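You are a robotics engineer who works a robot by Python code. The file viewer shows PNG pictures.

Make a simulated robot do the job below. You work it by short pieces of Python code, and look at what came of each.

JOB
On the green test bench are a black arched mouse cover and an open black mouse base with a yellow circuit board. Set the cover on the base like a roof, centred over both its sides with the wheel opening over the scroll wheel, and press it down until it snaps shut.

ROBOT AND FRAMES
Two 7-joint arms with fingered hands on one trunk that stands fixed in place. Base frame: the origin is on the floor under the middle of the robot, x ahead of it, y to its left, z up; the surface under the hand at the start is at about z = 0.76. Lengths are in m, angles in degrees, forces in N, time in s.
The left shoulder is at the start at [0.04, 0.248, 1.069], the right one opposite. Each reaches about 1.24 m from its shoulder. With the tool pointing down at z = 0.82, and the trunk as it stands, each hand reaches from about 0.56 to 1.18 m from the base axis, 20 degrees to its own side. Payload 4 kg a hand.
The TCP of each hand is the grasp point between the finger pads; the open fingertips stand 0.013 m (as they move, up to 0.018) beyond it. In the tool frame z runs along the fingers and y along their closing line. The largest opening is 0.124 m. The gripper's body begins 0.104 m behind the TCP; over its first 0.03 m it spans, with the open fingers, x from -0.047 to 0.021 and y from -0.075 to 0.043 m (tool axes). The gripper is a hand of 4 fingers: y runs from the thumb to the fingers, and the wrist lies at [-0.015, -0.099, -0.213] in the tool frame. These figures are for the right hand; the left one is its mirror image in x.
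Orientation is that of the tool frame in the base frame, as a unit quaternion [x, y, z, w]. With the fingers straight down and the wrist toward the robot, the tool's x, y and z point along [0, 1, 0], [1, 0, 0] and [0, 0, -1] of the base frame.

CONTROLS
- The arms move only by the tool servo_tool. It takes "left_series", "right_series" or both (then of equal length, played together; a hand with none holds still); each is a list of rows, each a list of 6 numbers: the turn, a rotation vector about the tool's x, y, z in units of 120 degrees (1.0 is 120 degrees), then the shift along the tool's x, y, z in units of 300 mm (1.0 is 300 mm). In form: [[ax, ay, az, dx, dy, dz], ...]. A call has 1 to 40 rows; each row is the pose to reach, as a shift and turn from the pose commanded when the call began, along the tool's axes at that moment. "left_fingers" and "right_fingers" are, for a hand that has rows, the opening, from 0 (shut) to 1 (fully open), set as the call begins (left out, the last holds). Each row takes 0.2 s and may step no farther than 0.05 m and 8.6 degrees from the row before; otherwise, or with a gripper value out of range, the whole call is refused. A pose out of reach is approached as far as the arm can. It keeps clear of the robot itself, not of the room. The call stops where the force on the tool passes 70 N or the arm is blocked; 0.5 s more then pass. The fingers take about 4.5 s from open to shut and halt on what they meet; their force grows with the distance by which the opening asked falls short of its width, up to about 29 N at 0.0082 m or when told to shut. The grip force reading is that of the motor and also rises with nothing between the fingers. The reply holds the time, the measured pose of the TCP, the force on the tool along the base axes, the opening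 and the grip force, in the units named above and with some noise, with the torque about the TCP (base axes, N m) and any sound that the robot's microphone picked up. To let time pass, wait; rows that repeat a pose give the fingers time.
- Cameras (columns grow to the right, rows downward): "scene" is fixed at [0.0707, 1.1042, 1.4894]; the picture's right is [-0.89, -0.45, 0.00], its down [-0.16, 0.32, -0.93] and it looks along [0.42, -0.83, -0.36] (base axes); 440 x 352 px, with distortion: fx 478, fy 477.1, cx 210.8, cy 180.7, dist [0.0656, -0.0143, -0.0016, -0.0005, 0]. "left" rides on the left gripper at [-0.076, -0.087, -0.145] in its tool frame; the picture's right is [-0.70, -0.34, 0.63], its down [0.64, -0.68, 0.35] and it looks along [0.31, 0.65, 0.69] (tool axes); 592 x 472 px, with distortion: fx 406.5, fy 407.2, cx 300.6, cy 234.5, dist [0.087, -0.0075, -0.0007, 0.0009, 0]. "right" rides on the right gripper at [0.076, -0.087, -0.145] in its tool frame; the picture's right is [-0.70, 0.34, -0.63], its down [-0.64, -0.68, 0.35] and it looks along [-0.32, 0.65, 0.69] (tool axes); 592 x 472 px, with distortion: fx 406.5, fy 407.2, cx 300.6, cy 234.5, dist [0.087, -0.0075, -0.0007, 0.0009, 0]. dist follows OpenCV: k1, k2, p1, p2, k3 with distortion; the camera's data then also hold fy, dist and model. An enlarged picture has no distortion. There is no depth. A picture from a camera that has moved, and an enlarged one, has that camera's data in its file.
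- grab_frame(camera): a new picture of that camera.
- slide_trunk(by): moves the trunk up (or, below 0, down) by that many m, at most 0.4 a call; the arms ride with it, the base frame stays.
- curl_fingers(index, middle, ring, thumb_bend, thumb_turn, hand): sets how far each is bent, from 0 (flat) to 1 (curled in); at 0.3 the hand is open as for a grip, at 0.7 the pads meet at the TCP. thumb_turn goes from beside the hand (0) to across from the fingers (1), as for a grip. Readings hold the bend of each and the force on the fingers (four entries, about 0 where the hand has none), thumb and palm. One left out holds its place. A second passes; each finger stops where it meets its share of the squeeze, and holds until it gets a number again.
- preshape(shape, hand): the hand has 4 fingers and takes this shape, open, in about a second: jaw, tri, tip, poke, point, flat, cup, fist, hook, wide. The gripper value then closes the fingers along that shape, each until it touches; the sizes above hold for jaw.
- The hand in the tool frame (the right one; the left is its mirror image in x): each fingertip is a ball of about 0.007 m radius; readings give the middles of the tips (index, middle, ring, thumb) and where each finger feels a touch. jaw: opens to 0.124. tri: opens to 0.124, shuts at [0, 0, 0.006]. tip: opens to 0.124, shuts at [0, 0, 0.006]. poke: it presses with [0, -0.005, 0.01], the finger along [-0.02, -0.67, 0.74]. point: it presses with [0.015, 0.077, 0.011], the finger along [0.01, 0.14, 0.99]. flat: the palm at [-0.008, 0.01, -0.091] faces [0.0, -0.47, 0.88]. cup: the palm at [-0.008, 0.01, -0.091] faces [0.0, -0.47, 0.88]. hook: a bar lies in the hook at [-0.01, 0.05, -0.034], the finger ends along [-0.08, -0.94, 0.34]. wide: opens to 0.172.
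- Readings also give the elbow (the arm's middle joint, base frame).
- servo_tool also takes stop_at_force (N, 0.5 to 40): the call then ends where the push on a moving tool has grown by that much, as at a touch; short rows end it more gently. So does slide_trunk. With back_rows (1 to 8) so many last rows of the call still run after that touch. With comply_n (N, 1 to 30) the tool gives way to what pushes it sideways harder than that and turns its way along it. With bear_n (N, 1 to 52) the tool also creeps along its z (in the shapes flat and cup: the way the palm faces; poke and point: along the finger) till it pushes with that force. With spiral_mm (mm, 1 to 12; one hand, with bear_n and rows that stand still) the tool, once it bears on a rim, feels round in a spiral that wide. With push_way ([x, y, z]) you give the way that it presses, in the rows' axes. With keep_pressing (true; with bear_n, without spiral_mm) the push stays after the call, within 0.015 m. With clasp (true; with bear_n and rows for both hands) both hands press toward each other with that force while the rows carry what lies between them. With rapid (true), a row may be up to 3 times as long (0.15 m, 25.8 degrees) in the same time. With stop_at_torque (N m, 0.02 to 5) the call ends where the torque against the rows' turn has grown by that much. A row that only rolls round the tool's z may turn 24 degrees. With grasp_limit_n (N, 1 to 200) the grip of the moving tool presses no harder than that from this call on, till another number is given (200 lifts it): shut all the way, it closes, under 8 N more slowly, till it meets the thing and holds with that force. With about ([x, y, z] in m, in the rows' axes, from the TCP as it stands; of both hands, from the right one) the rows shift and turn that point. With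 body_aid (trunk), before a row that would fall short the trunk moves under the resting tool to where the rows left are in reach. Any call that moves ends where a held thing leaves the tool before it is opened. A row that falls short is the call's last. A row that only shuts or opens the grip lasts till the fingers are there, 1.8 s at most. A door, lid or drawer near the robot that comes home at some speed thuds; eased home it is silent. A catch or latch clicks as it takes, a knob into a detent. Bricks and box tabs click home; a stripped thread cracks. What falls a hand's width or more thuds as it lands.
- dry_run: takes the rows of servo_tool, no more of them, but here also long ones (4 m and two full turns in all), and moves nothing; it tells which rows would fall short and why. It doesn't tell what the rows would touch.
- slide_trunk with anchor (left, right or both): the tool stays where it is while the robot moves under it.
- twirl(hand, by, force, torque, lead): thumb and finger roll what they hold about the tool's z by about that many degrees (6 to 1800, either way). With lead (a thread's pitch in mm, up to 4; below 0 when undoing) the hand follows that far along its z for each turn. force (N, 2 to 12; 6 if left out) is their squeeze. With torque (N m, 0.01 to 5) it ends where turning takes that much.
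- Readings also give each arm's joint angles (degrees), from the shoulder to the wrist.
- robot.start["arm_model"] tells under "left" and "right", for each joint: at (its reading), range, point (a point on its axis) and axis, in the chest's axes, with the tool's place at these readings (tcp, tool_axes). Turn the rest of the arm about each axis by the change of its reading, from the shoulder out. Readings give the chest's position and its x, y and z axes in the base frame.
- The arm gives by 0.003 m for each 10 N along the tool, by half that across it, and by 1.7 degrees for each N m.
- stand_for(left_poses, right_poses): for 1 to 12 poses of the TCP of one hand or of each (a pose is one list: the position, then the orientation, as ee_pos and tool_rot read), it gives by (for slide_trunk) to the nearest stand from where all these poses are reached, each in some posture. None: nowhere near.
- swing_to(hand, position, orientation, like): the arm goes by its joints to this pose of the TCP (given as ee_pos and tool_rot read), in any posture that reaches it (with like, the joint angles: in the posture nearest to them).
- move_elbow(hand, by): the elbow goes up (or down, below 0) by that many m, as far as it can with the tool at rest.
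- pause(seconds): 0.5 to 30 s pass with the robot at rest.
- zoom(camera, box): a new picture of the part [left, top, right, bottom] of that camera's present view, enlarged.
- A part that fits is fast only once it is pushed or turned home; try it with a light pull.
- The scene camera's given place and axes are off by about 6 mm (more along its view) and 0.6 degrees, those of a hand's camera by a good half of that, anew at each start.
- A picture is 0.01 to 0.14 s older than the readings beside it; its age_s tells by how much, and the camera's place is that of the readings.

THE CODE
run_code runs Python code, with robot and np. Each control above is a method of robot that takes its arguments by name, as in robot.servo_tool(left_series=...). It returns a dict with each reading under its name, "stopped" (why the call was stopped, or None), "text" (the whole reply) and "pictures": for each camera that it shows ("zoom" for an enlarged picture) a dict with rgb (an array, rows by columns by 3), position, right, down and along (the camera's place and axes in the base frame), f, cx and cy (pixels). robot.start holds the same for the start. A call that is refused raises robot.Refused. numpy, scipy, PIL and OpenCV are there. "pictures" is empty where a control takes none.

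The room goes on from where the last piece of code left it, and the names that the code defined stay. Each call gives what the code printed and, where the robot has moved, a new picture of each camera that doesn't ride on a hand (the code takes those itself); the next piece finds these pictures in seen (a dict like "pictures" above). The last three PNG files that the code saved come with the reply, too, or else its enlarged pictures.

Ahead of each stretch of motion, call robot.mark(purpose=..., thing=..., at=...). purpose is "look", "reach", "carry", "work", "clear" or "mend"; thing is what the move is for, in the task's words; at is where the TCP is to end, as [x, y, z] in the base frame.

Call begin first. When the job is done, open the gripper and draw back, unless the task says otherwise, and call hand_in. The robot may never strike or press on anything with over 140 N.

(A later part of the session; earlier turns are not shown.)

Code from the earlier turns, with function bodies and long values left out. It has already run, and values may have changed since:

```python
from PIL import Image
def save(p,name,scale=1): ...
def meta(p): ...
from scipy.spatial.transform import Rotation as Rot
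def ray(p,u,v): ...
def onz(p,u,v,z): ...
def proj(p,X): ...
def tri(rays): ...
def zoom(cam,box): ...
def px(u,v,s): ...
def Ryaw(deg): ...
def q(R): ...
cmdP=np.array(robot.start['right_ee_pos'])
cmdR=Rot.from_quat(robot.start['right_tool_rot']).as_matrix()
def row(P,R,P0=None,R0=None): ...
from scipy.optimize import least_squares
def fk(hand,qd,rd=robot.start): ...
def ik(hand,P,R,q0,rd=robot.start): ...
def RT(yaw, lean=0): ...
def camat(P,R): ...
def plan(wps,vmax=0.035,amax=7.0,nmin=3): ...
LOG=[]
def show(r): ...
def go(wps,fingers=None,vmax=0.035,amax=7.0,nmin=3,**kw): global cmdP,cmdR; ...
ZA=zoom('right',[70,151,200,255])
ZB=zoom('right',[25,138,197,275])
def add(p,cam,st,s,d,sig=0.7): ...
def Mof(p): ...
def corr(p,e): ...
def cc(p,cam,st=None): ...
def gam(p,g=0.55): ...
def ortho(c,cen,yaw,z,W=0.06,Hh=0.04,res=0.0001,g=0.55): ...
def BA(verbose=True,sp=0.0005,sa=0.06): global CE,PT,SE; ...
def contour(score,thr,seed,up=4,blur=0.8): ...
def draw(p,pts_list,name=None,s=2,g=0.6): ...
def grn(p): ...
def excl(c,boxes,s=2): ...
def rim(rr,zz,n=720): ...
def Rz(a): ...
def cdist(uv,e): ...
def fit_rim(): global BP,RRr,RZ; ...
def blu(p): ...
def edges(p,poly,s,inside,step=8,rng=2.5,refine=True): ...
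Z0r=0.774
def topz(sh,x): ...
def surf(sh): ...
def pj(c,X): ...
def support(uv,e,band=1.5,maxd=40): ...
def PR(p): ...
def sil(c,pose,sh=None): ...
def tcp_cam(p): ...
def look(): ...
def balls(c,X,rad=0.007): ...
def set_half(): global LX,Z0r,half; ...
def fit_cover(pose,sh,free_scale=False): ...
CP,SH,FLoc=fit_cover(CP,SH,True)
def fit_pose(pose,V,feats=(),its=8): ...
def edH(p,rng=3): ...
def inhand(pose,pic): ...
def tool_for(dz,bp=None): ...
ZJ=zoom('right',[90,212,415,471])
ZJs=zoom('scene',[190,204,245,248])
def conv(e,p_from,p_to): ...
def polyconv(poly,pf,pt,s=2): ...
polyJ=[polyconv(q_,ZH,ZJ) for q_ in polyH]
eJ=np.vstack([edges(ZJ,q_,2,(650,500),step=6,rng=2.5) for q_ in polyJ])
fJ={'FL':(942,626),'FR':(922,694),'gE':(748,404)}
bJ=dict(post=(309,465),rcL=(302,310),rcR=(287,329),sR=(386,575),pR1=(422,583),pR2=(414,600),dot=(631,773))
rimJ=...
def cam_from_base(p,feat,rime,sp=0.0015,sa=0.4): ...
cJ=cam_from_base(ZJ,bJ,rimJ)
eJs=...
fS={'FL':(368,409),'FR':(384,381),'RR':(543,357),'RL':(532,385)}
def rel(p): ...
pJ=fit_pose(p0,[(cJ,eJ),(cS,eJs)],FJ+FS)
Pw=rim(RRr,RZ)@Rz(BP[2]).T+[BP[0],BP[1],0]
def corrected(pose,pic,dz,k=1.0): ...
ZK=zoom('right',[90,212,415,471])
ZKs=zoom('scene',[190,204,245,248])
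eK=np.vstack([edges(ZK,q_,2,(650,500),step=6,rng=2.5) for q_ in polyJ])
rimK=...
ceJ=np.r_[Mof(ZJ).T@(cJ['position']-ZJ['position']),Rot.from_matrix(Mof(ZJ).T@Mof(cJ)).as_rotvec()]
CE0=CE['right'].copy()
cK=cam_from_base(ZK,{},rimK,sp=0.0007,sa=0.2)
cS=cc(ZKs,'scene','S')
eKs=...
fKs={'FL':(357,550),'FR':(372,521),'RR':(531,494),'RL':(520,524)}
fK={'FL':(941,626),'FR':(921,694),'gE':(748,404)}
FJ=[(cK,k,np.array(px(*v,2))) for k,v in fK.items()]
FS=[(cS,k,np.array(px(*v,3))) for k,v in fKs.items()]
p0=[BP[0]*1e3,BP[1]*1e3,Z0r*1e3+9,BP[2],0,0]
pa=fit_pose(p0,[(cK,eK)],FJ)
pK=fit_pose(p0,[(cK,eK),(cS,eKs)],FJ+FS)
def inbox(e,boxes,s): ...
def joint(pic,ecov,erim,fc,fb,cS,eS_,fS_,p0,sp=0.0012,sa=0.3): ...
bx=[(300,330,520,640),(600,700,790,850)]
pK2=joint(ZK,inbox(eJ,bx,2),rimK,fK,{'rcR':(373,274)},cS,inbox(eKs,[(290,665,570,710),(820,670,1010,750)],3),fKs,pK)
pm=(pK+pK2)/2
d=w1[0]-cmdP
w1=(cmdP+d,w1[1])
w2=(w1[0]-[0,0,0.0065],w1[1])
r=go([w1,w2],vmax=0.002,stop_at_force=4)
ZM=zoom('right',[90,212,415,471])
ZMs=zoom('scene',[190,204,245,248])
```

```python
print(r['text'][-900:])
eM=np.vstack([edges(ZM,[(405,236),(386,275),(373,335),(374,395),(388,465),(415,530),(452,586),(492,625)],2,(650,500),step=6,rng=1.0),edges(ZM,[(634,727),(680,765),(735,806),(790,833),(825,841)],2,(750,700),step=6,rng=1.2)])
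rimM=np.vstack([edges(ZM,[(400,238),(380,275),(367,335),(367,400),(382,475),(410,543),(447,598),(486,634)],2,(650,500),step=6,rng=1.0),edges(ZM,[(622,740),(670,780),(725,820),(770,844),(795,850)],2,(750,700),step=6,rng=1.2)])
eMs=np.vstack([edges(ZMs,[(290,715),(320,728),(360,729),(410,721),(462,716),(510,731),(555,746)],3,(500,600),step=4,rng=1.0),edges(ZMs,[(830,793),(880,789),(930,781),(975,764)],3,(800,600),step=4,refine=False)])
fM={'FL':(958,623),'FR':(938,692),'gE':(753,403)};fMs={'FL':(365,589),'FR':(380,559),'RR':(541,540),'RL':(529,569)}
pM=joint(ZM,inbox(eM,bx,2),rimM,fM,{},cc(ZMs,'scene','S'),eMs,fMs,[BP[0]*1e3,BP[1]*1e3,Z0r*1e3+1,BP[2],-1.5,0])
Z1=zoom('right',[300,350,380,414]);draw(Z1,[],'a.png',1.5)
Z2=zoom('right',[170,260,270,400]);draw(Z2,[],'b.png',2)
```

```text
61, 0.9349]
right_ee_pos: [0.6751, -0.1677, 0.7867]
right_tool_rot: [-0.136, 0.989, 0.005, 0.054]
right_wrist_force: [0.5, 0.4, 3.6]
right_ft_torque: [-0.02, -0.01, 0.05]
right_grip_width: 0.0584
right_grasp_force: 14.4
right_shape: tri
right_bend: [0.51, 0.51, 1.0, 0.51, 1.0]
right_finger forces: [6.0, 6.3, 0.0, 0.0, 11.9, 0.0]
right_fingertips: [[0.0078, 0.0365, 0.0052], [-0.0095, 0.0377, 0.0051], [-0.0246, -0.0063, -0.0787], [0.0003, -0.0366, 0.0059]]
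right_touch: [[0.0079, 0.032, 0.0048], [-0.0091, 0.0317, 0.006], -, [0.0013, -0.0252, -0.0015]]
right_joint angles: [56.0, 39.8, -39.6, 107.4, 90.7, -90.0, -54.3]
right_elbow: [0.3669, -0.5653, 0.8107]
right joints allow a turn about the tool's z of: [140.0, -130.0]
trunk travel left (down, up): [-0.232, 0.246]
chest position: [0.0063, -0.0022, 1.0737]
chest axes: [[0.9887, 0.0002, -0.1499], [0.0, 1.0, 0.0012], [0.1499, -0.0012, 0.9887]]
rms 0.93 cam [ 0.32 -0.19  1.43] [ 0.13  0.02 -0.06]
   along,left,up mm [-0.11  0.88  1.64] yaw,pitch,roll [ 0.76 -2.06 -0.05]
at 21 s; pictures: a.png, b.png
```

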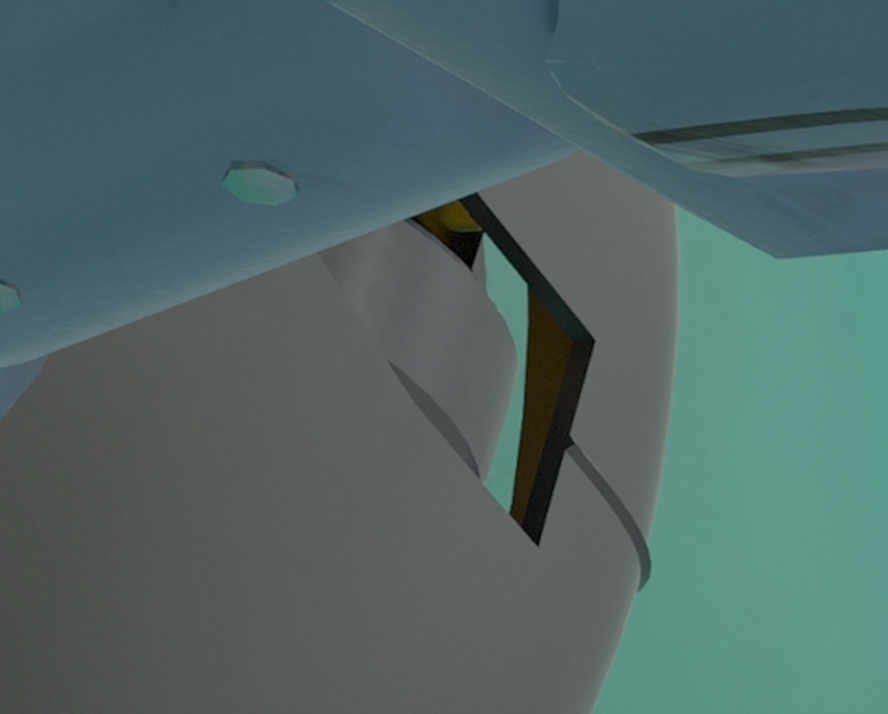

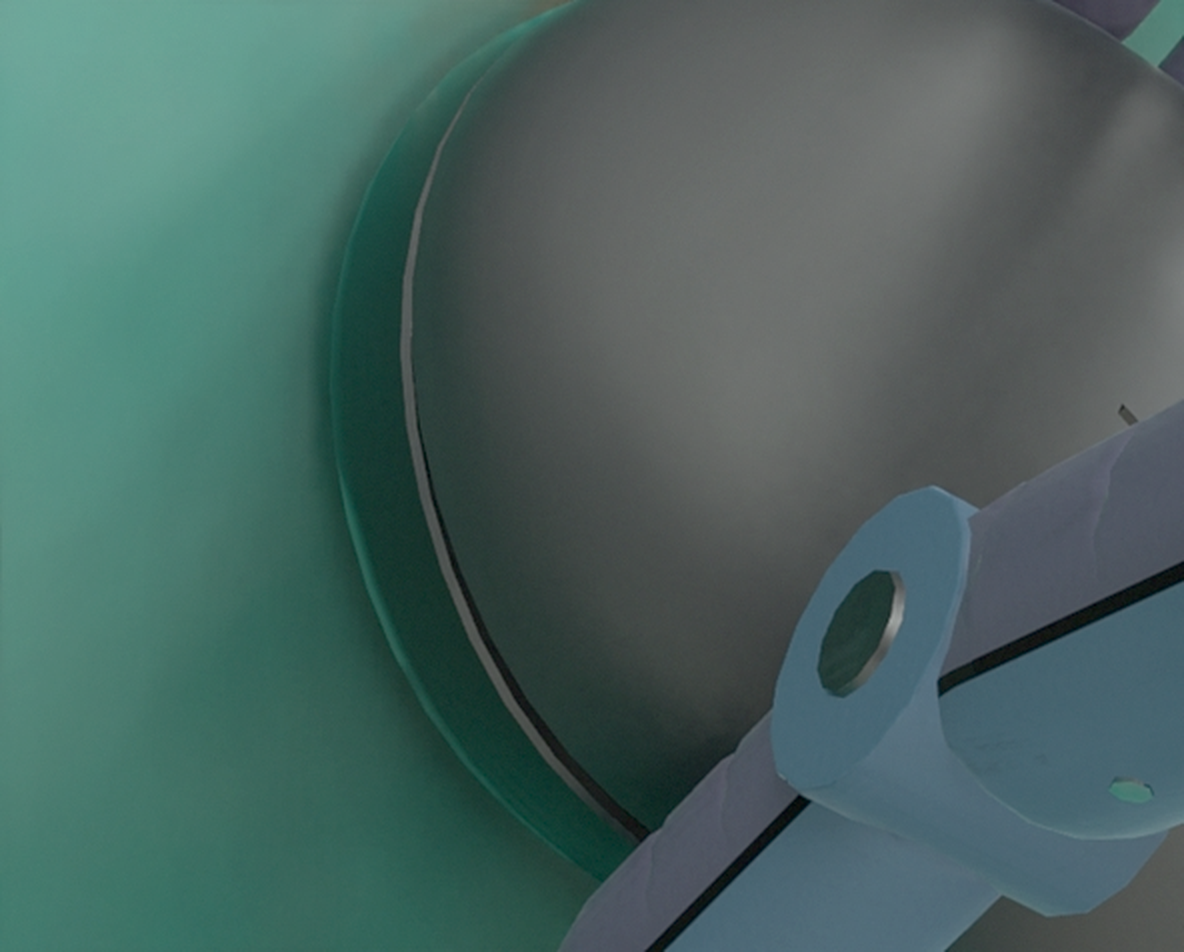

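```python
a=gam(ZKs)[215:300,80:360];b=gam(ZMs)[215:300,80:360]
df=np.clip(128+3*(a.astype(float)-b),0,255).astype(np.uint8)
Image.fromarray(np.vstack([a,b,df])).resize((280*4,255*4),Image.LANCZOS).save('a.png')
# wheel width/centre from the earlier views
for z in (0.791,0.793):
    for nm,c,pts in (('A',cc(ZA,'right','A'),[(960,361),(968,421)]),('B',cc(ZB,'right','B'),[(950,505),(938,566)])):
        print(z,nm,[((Rz(BP[2]).T@(onz(c,*px(*p,2),z)-[BP[0],BP[1],Z0r]))*1e3).round(1) for p in pts])
draw(ZMs,[(pj(cc(ZMs,'scene','S'),Pw[::4]),'cyan')],'b.png',3)
```

```text
0.791 A [array([27.5,  3.2, 16.2]), array([26.1, -3.1, 16.2])]
0.791 B [array([23.2,  3.2, 16.2]), array([23.3, -3.8, 16.2])]
0.793 A [array([26.1,  2.5, 18.2]), array([24.7, -3.7, 18.2])]
0.793 B [array([22.3,  2.1, 18.2]), array([22.4, -4.8, 18.2])]
at 21 s; pictures: a.png, b.png
```

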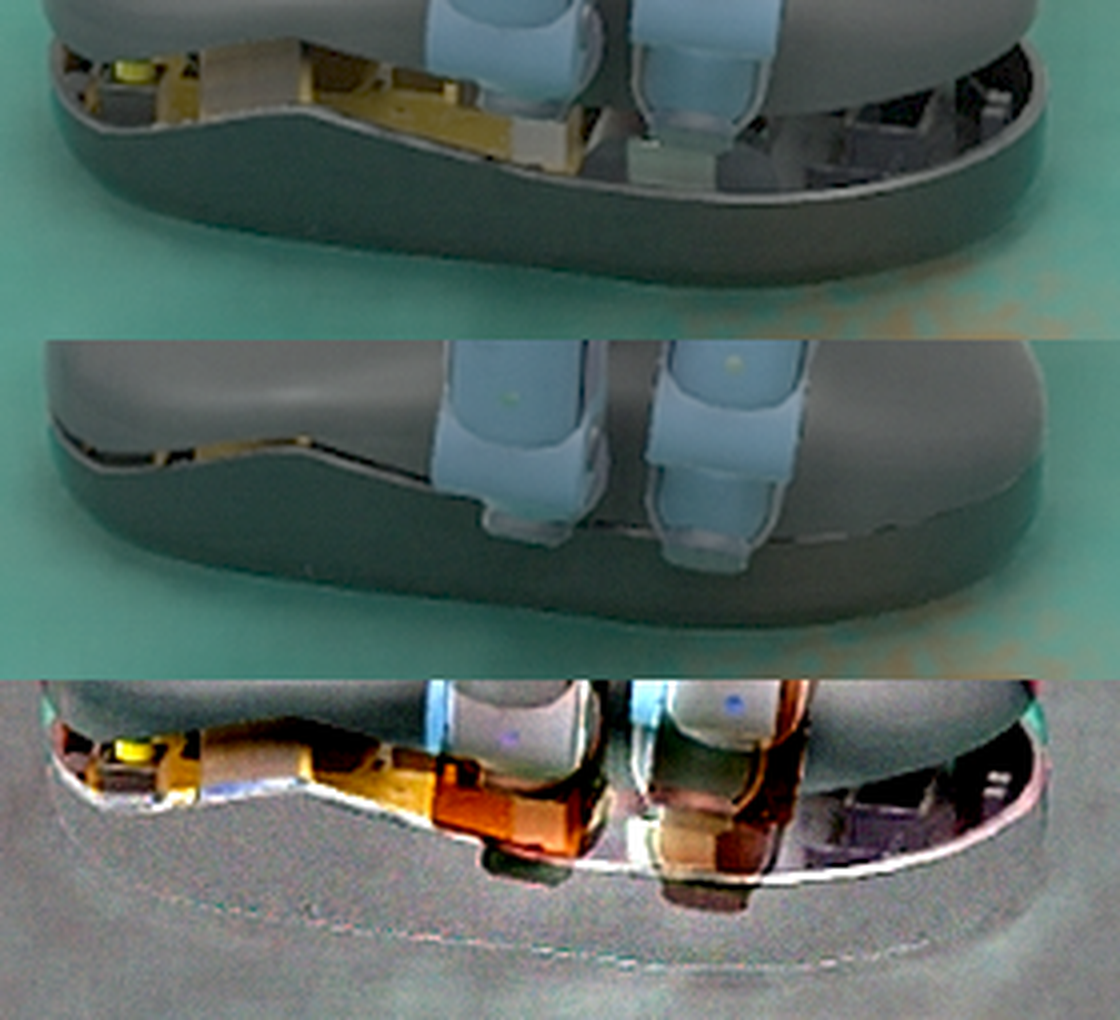

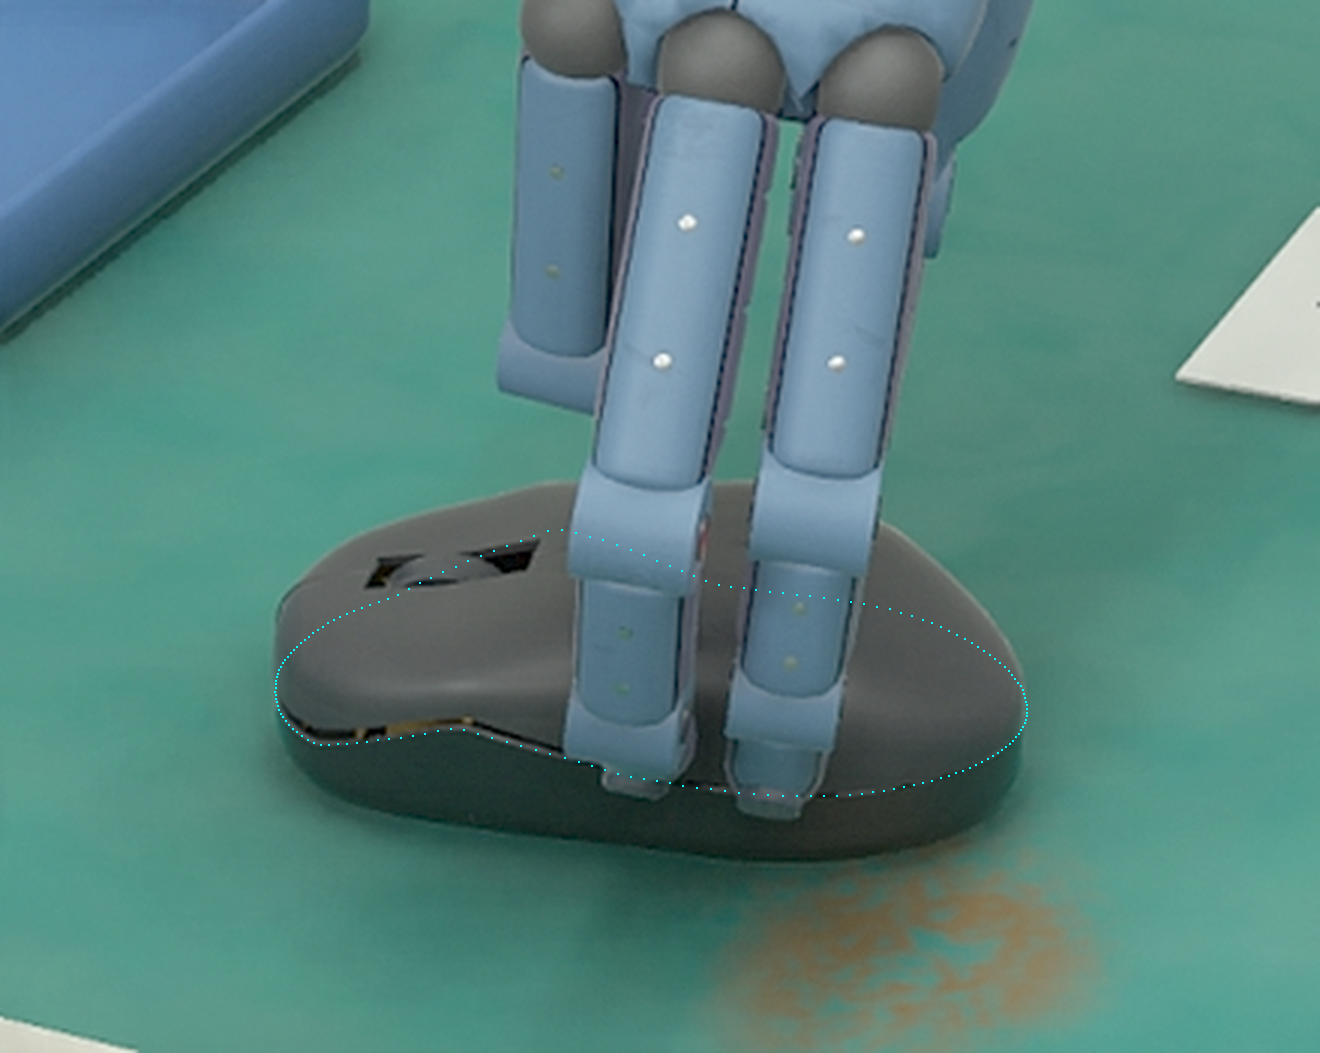

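```python
t,Rc=PR(pM);P,_=tcp_cam(ZM)
dR=Rz(-0.7);lat=Rz(BP[2])@np.array([0,1,0.]);fwd=Rz(BP[2])@np.array([1,0,0.])
d=(t-0.0008*lat+dR@(P-t))-P;print(d*1e3)
P_=cmdP.copy();R_=dR@cmdR
r=go([(P_+0.3*d+[0,0,0.0014],Rz(-0.2)@cmdR),(P_+d+[0,0,0.0014],R_)],vmax=0.002,nmin=3)
N=look()
ZN=zoom('right',[90,212,415,471]);draw(ZN,[],'a.png')
ZNs=zoom('scene',[190,204,245,248]);draw(ZNs,[],'b.png',3)
```

```text
[ 0.11619748 -0.59194668  0.        ]
  stopped None
  clock 22.3
  right_ee_pos [0.6768, -0.1695, 0.7863]
  right_wrist_force [-0.5, -0.5, -0.1]
  right_ft_torque [0.01, 0.02, 0.04]
  right_grip_width 0.0583
  right_grasp_force 14.0
  right_finger forces [6.0, 5.4, 0.1, 0.0, 10.7, 0.0]
  right_fingertips [[0.0078, 0.0365, 0.0052], [-0.0099, 0.0364, 0.0052], [-0.0246, -0.0063, -0.0787], [0.0004, -0.0363, 0.0052]]
  right_joint angles [56.0, 39.8, -39.5, 107.3, 90.6, -89.9, -54.1]
  right_elbow [0.3651, -0.5636, 0.8134]
  err mm [-0.7  0.7  2.7] deg [-0.12  0.1   0.  ]
  cam tcp [ 0.6765 -0.168   0.7872] err [-1.   2.1  3.7] [-0.05 -0.03 -0.07]
at 22 s; pictures: scene, a.png, b.png
```

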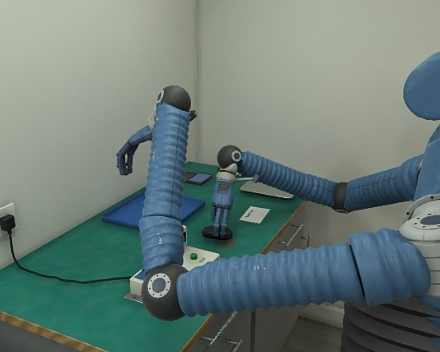

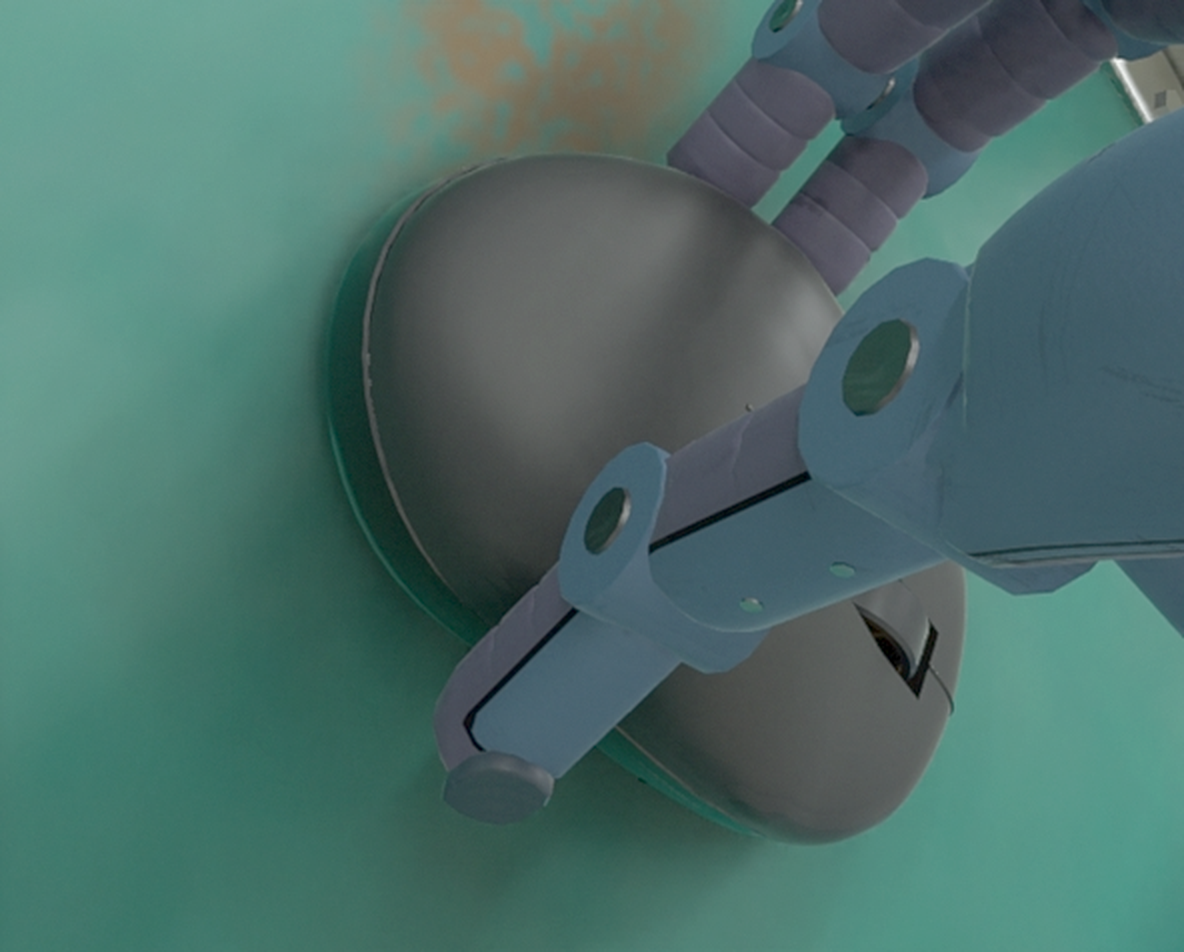

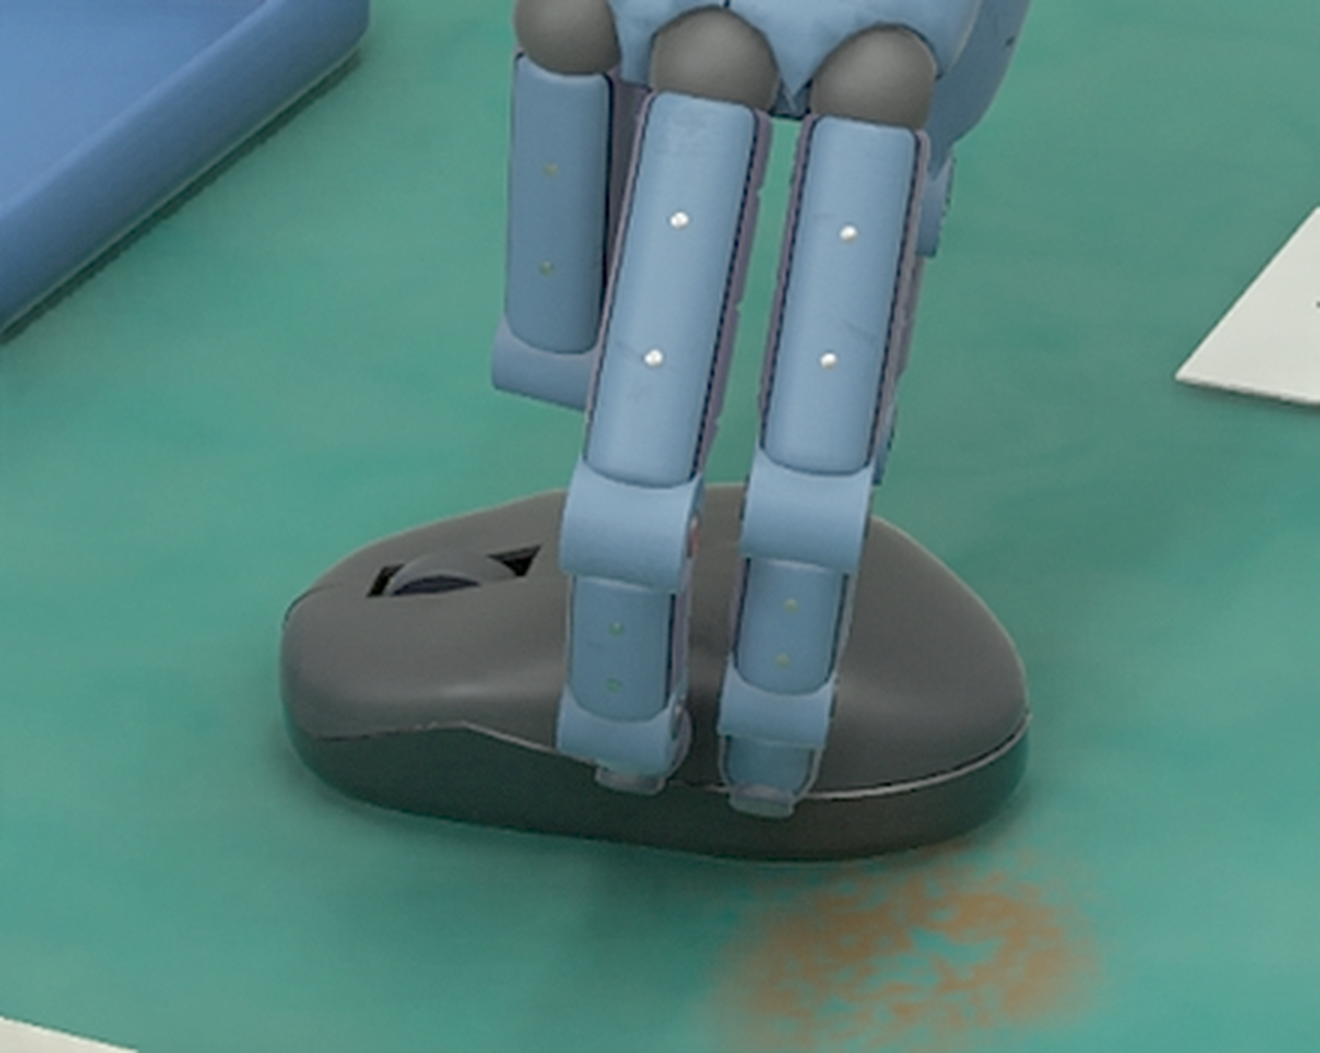

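```python
def extra(r):
    ls=[l for l in r['text'].split('\n') if not l.startswith(('left_','right_','chest','trunk','clock','right joints'))];print('  EXTRA',ls,r.get('right_mean force'))
extra(r)
robot.mark(purpose='work',thing='mouse cover',at=[0.6765,-0.168,0.786])
way=(cmdR.T@np.array([0,0,-1.])).tolist()
r=robot.servo_tool(right_series=[[0]*6]*7,bear_n=18,push_way=way);show(r);extra(r);LOG.append(r)
O=look()
ZO=zoom('right',[90,212,415,471]);draw(ZO,[],'a.png')
ZOs=zoom('scene',[190,204,245,248]);draw(ZOs,[],'b.png',3)
```

```text
EXTRA [] None
  stopped None
  clock 24.0
  right_ee_pos [0.677, -0.1699, 0.7852]
  right_wrist_force [-2.1, 0.2, 18.2]
  right_ft_torque [-0.09, 0.0, -0.07]
  right_grip_width 0.0583
  right_grasp_force 14.1
  right_finger forces [6.6, 7.3, 0.1, 0.1, 18.8, 0.0]
  right_fingertips [[0.0089, 0.0362, 0.0046], [-0.0089, 0.0369, 0.0041], [-0.0246, -0.0063, -0.0787], [-0.0002, -0.0375, 0.0067]]
  right_joint angles [55.7, 39.9, -39.5, 107.3, 90.2, -89.6, -54.2]
  right_elbow [0.3659, -0.5635, 0.811]
  err mm [-0.5  0.3  1.6] deg [-0.07 -0.23 -0.11]
  EXTRA ['heard: snap'] [-1.25, -0.39, 15.28]
  cam tcp [ 0.6751 -0.1688  0.785 ] err [-2.4  1.3  1.4] [-0.08 -0.29 -0.26]
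at 24 s; pictures: scene, a.png, b.png
```

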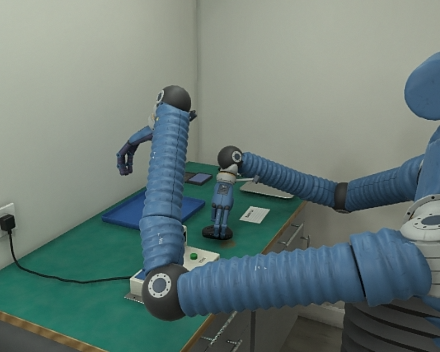

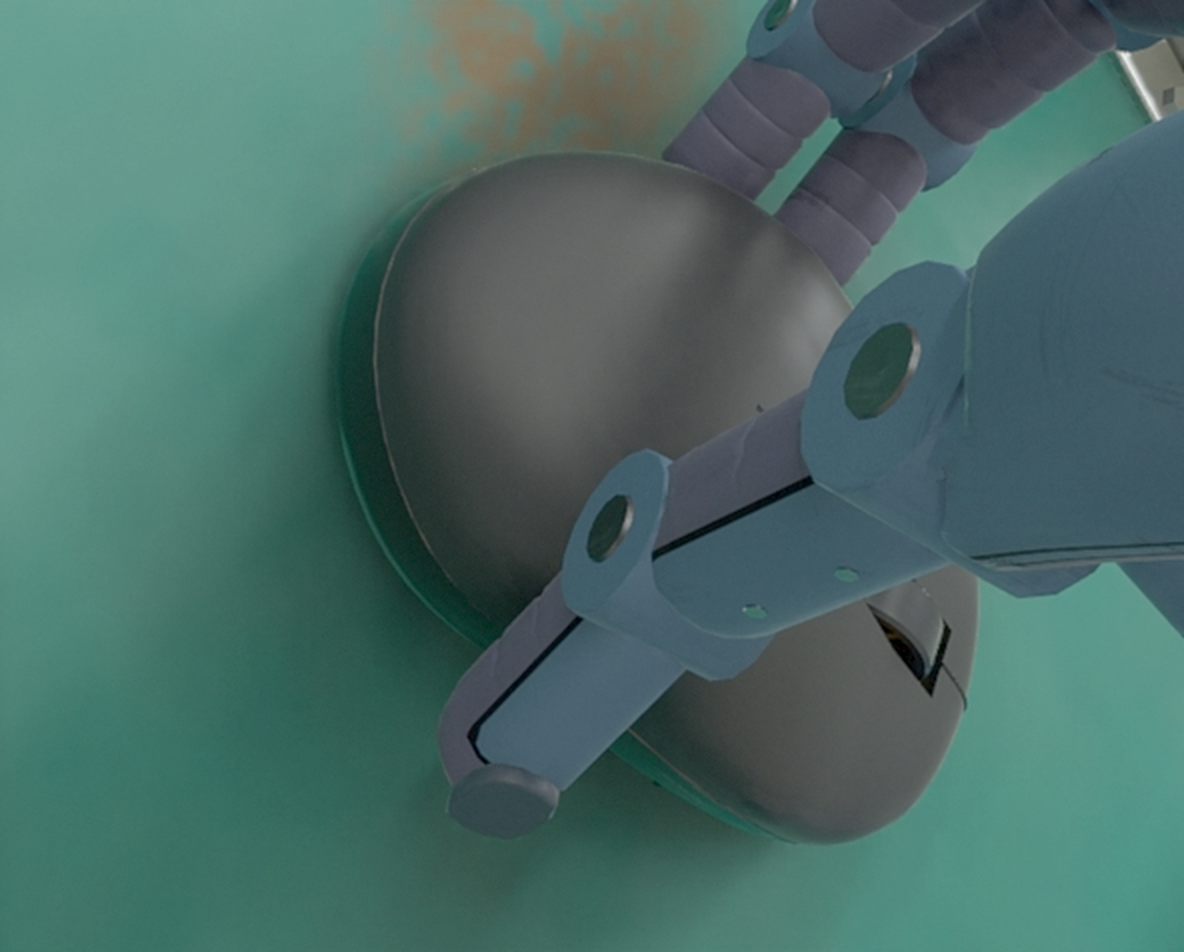

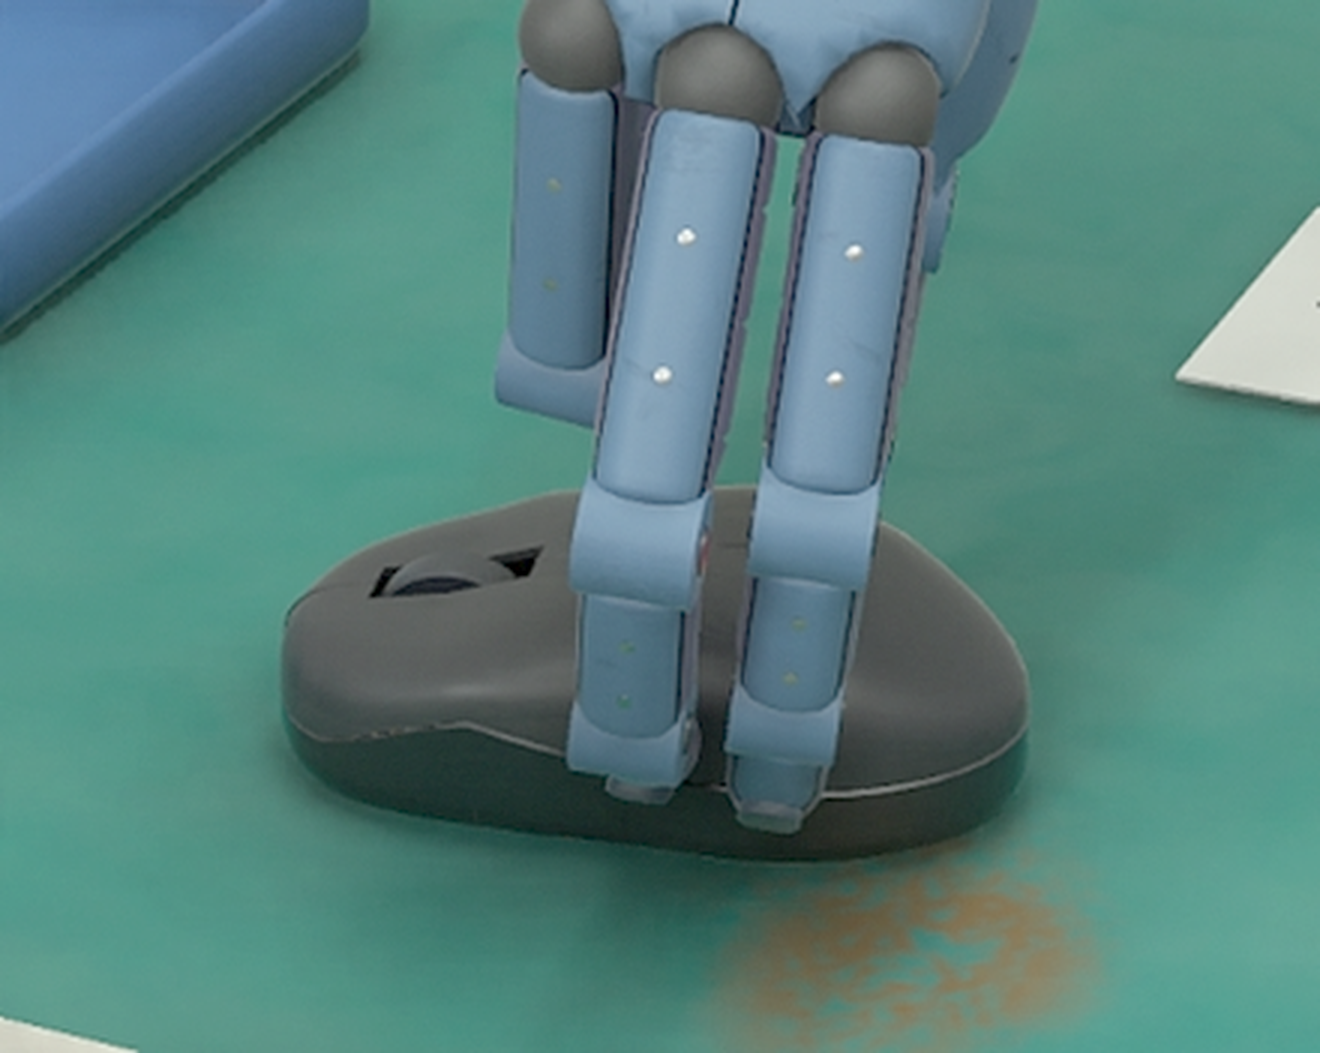

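```python
robot.mark(purpose='work',thing='mouse cover',at=[0.676,-0.169,0.793])
r=go([(cmdP+[0,0,0.009],cmdR)],vmax=0.003);extra(r)
Q=look()
ZQ=zoom('right',[90,212,415,471]);draw(ZQ,[],'a.png')
ZQs=zoom('scene',[190,204,245,248]);draw(ZQs,[],'b.png',3)
```

```text
stopped None
  clock 25.1
  right_ee_pos [0.6778, -0.17, 0.7855]
  right_wrist_force [-0.1, 0.4, 1.2]
  right_ft_torque [-0.03, 0.03, -0.05]
  right_grip_width 0.0573
  right_grasp_force 14.1
  right_finger forces [6.2, 6.8, 0.0, 0.0, 12.2, 0.0]
  right_fingertips [[0.009, 0.0369, 0.0045], [-0.0089, 0.0369, 0.0041], [-0.0246, -0.0063, -0.0787], [0.0004, -0.0357, 0.0058]]
  right_joint angles [55.9, 39.9, -39.4, 107.4, 90.5, -89.9, -54.0]
  right_elbow [0.3679, -0.5616, 0.8096]
  err mm [ 0.3  0.2 -7.1] deg [ 0.01  0.01 -0.1 ]
  EXTRA [] None
  cam tcp [ 0.6755 -0.169   0.786 ] err [-1.9  1.2 -6.6] [-0.03 -0.01 -0.13]
at 25 s; pictures: scene, a.png, b.png
```

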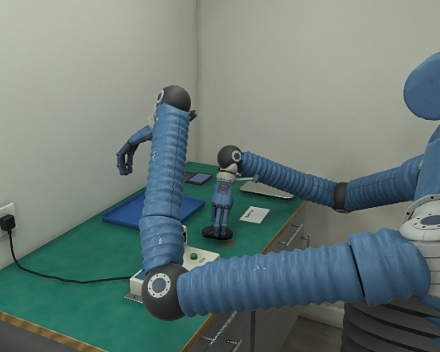

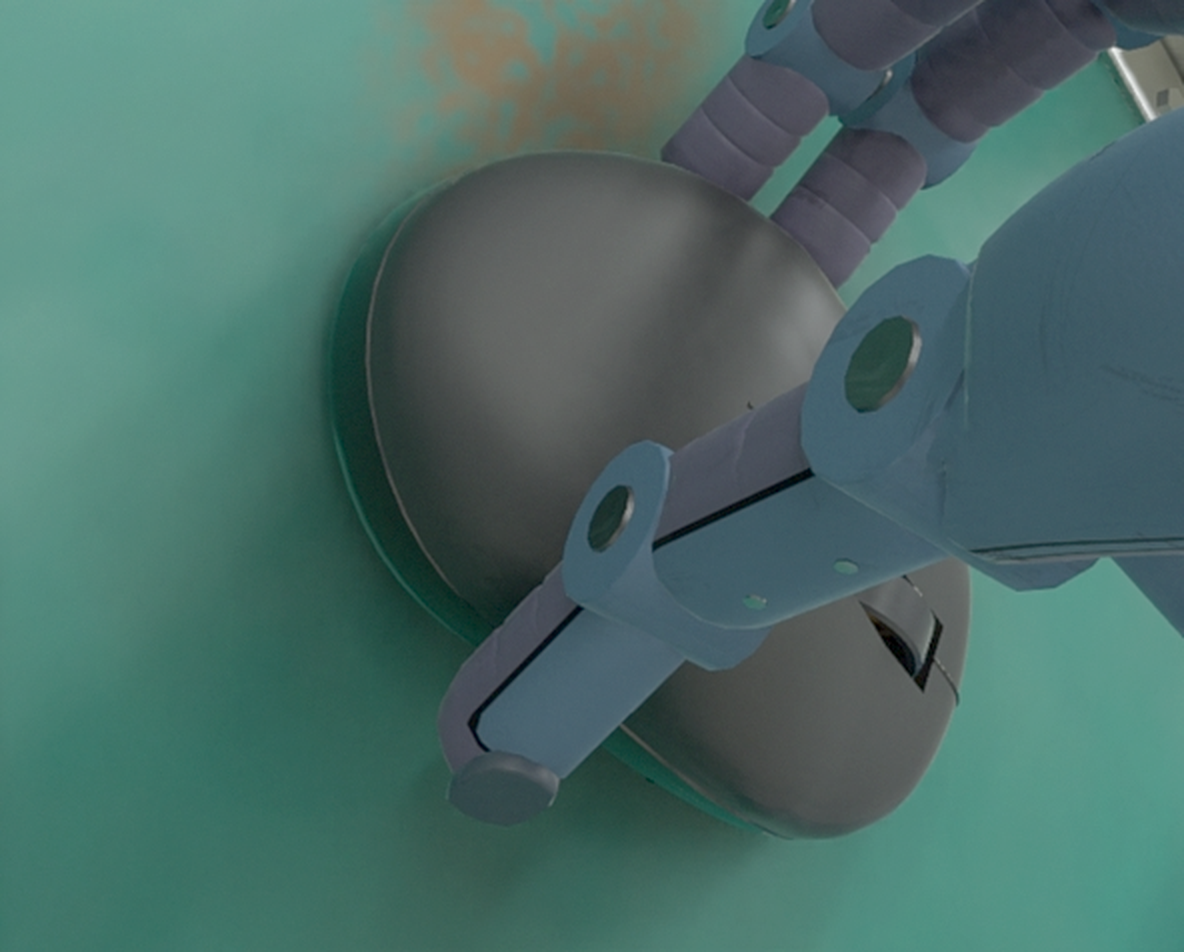

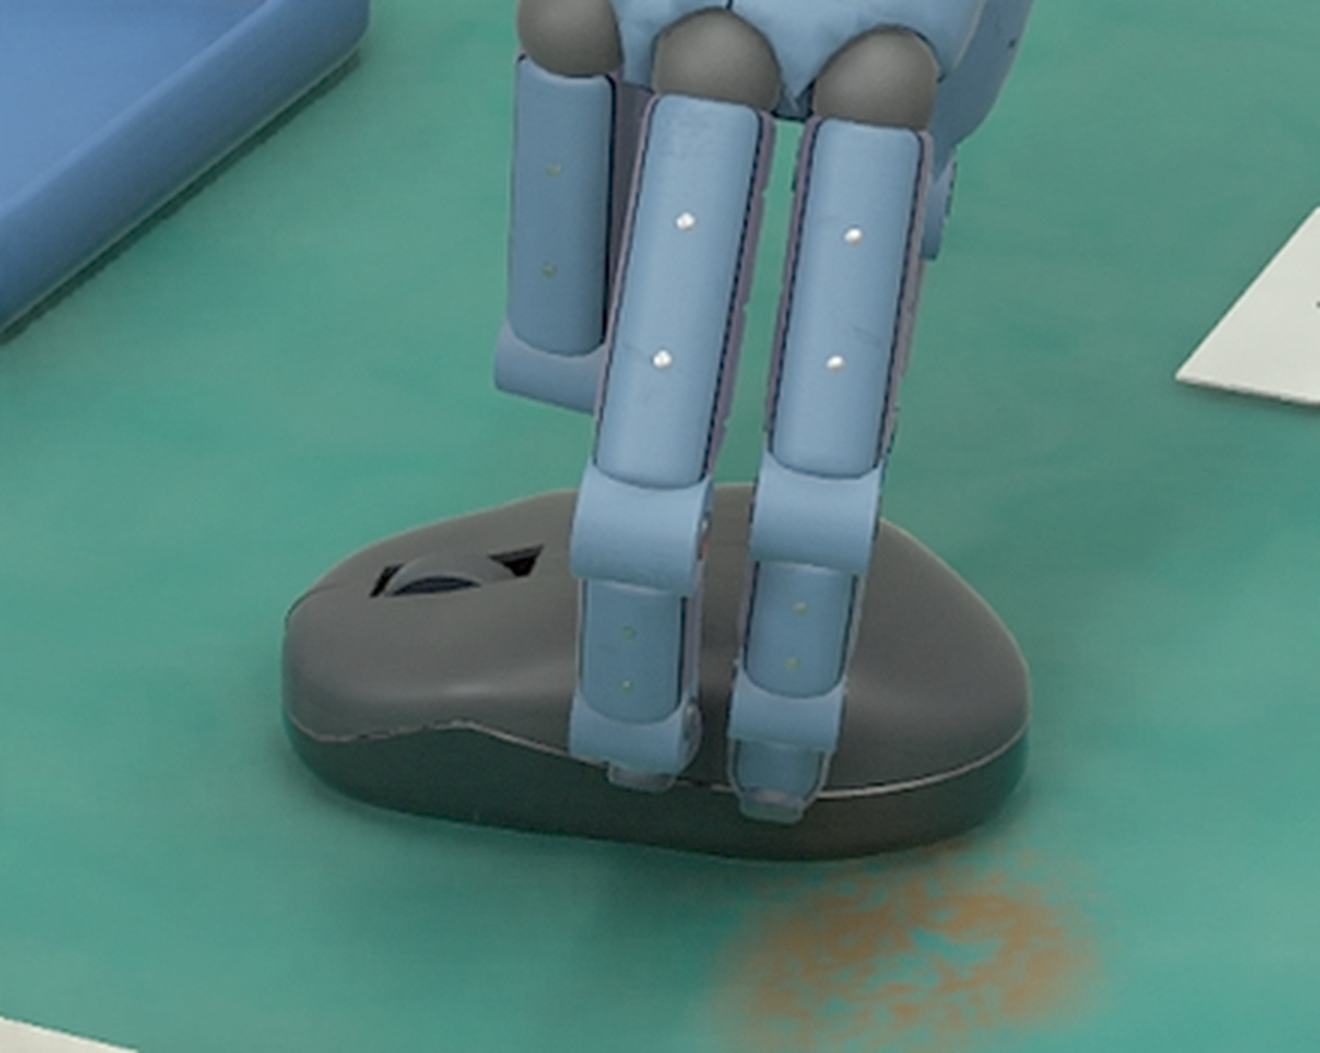

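```python
cmdP=cmdP-[0,0,0.010]
r=go([(cmdP+[0,0,0.006],cmdR)],vmax=0.003,stop_at_force=5);extra(r)
Q=look()
ZQ2=zoom('right',[90,212,415,471]);draw(ZQ2,[],'a.png')
ZQs2=zoom('scene',[190,204,245,248]);draw(ZQs2,[],'b.png',3)
```

```text
stopped None
  clock 26.0
  right_ee_pos [0.6764, -0.1685, 0.7918]
  right_wrist_force [0.8, -0.1, -0.4]
  right_ft_torque [-0.01, 0.01, -0.01]
  right_grip_width 0.0573
  right_grasp_force 13.9
  right_finger forces [6.0, 6.5, 0.0, 0.0, 11.5, 0.0]
  right_fingertips [[0.009, 0.0369, 0.0045], [-0.0089, 0.0369, 0.0041], [-0.0246, -0.0063, -0.0787], [0.0005, -0.0368, 0.0064]]
  right_joint angles [56.4, 39.7, -39.3, 107.4, 90.8, -90.2, -53.7]
  right_elbow [0.3667, -0.5631, 0.8144]
  err mm [-1.1  1.7  3.2] deg [-0.11 -0.01  0.  ]
  EXTRA [] None
  cam tcp [ 0.6752 -0.1678  0.7933] err [-2.2  2.4  4.8] [-0.04  0.14  0.04]
at 26 s; pictures: scene, a.png, b.png
```

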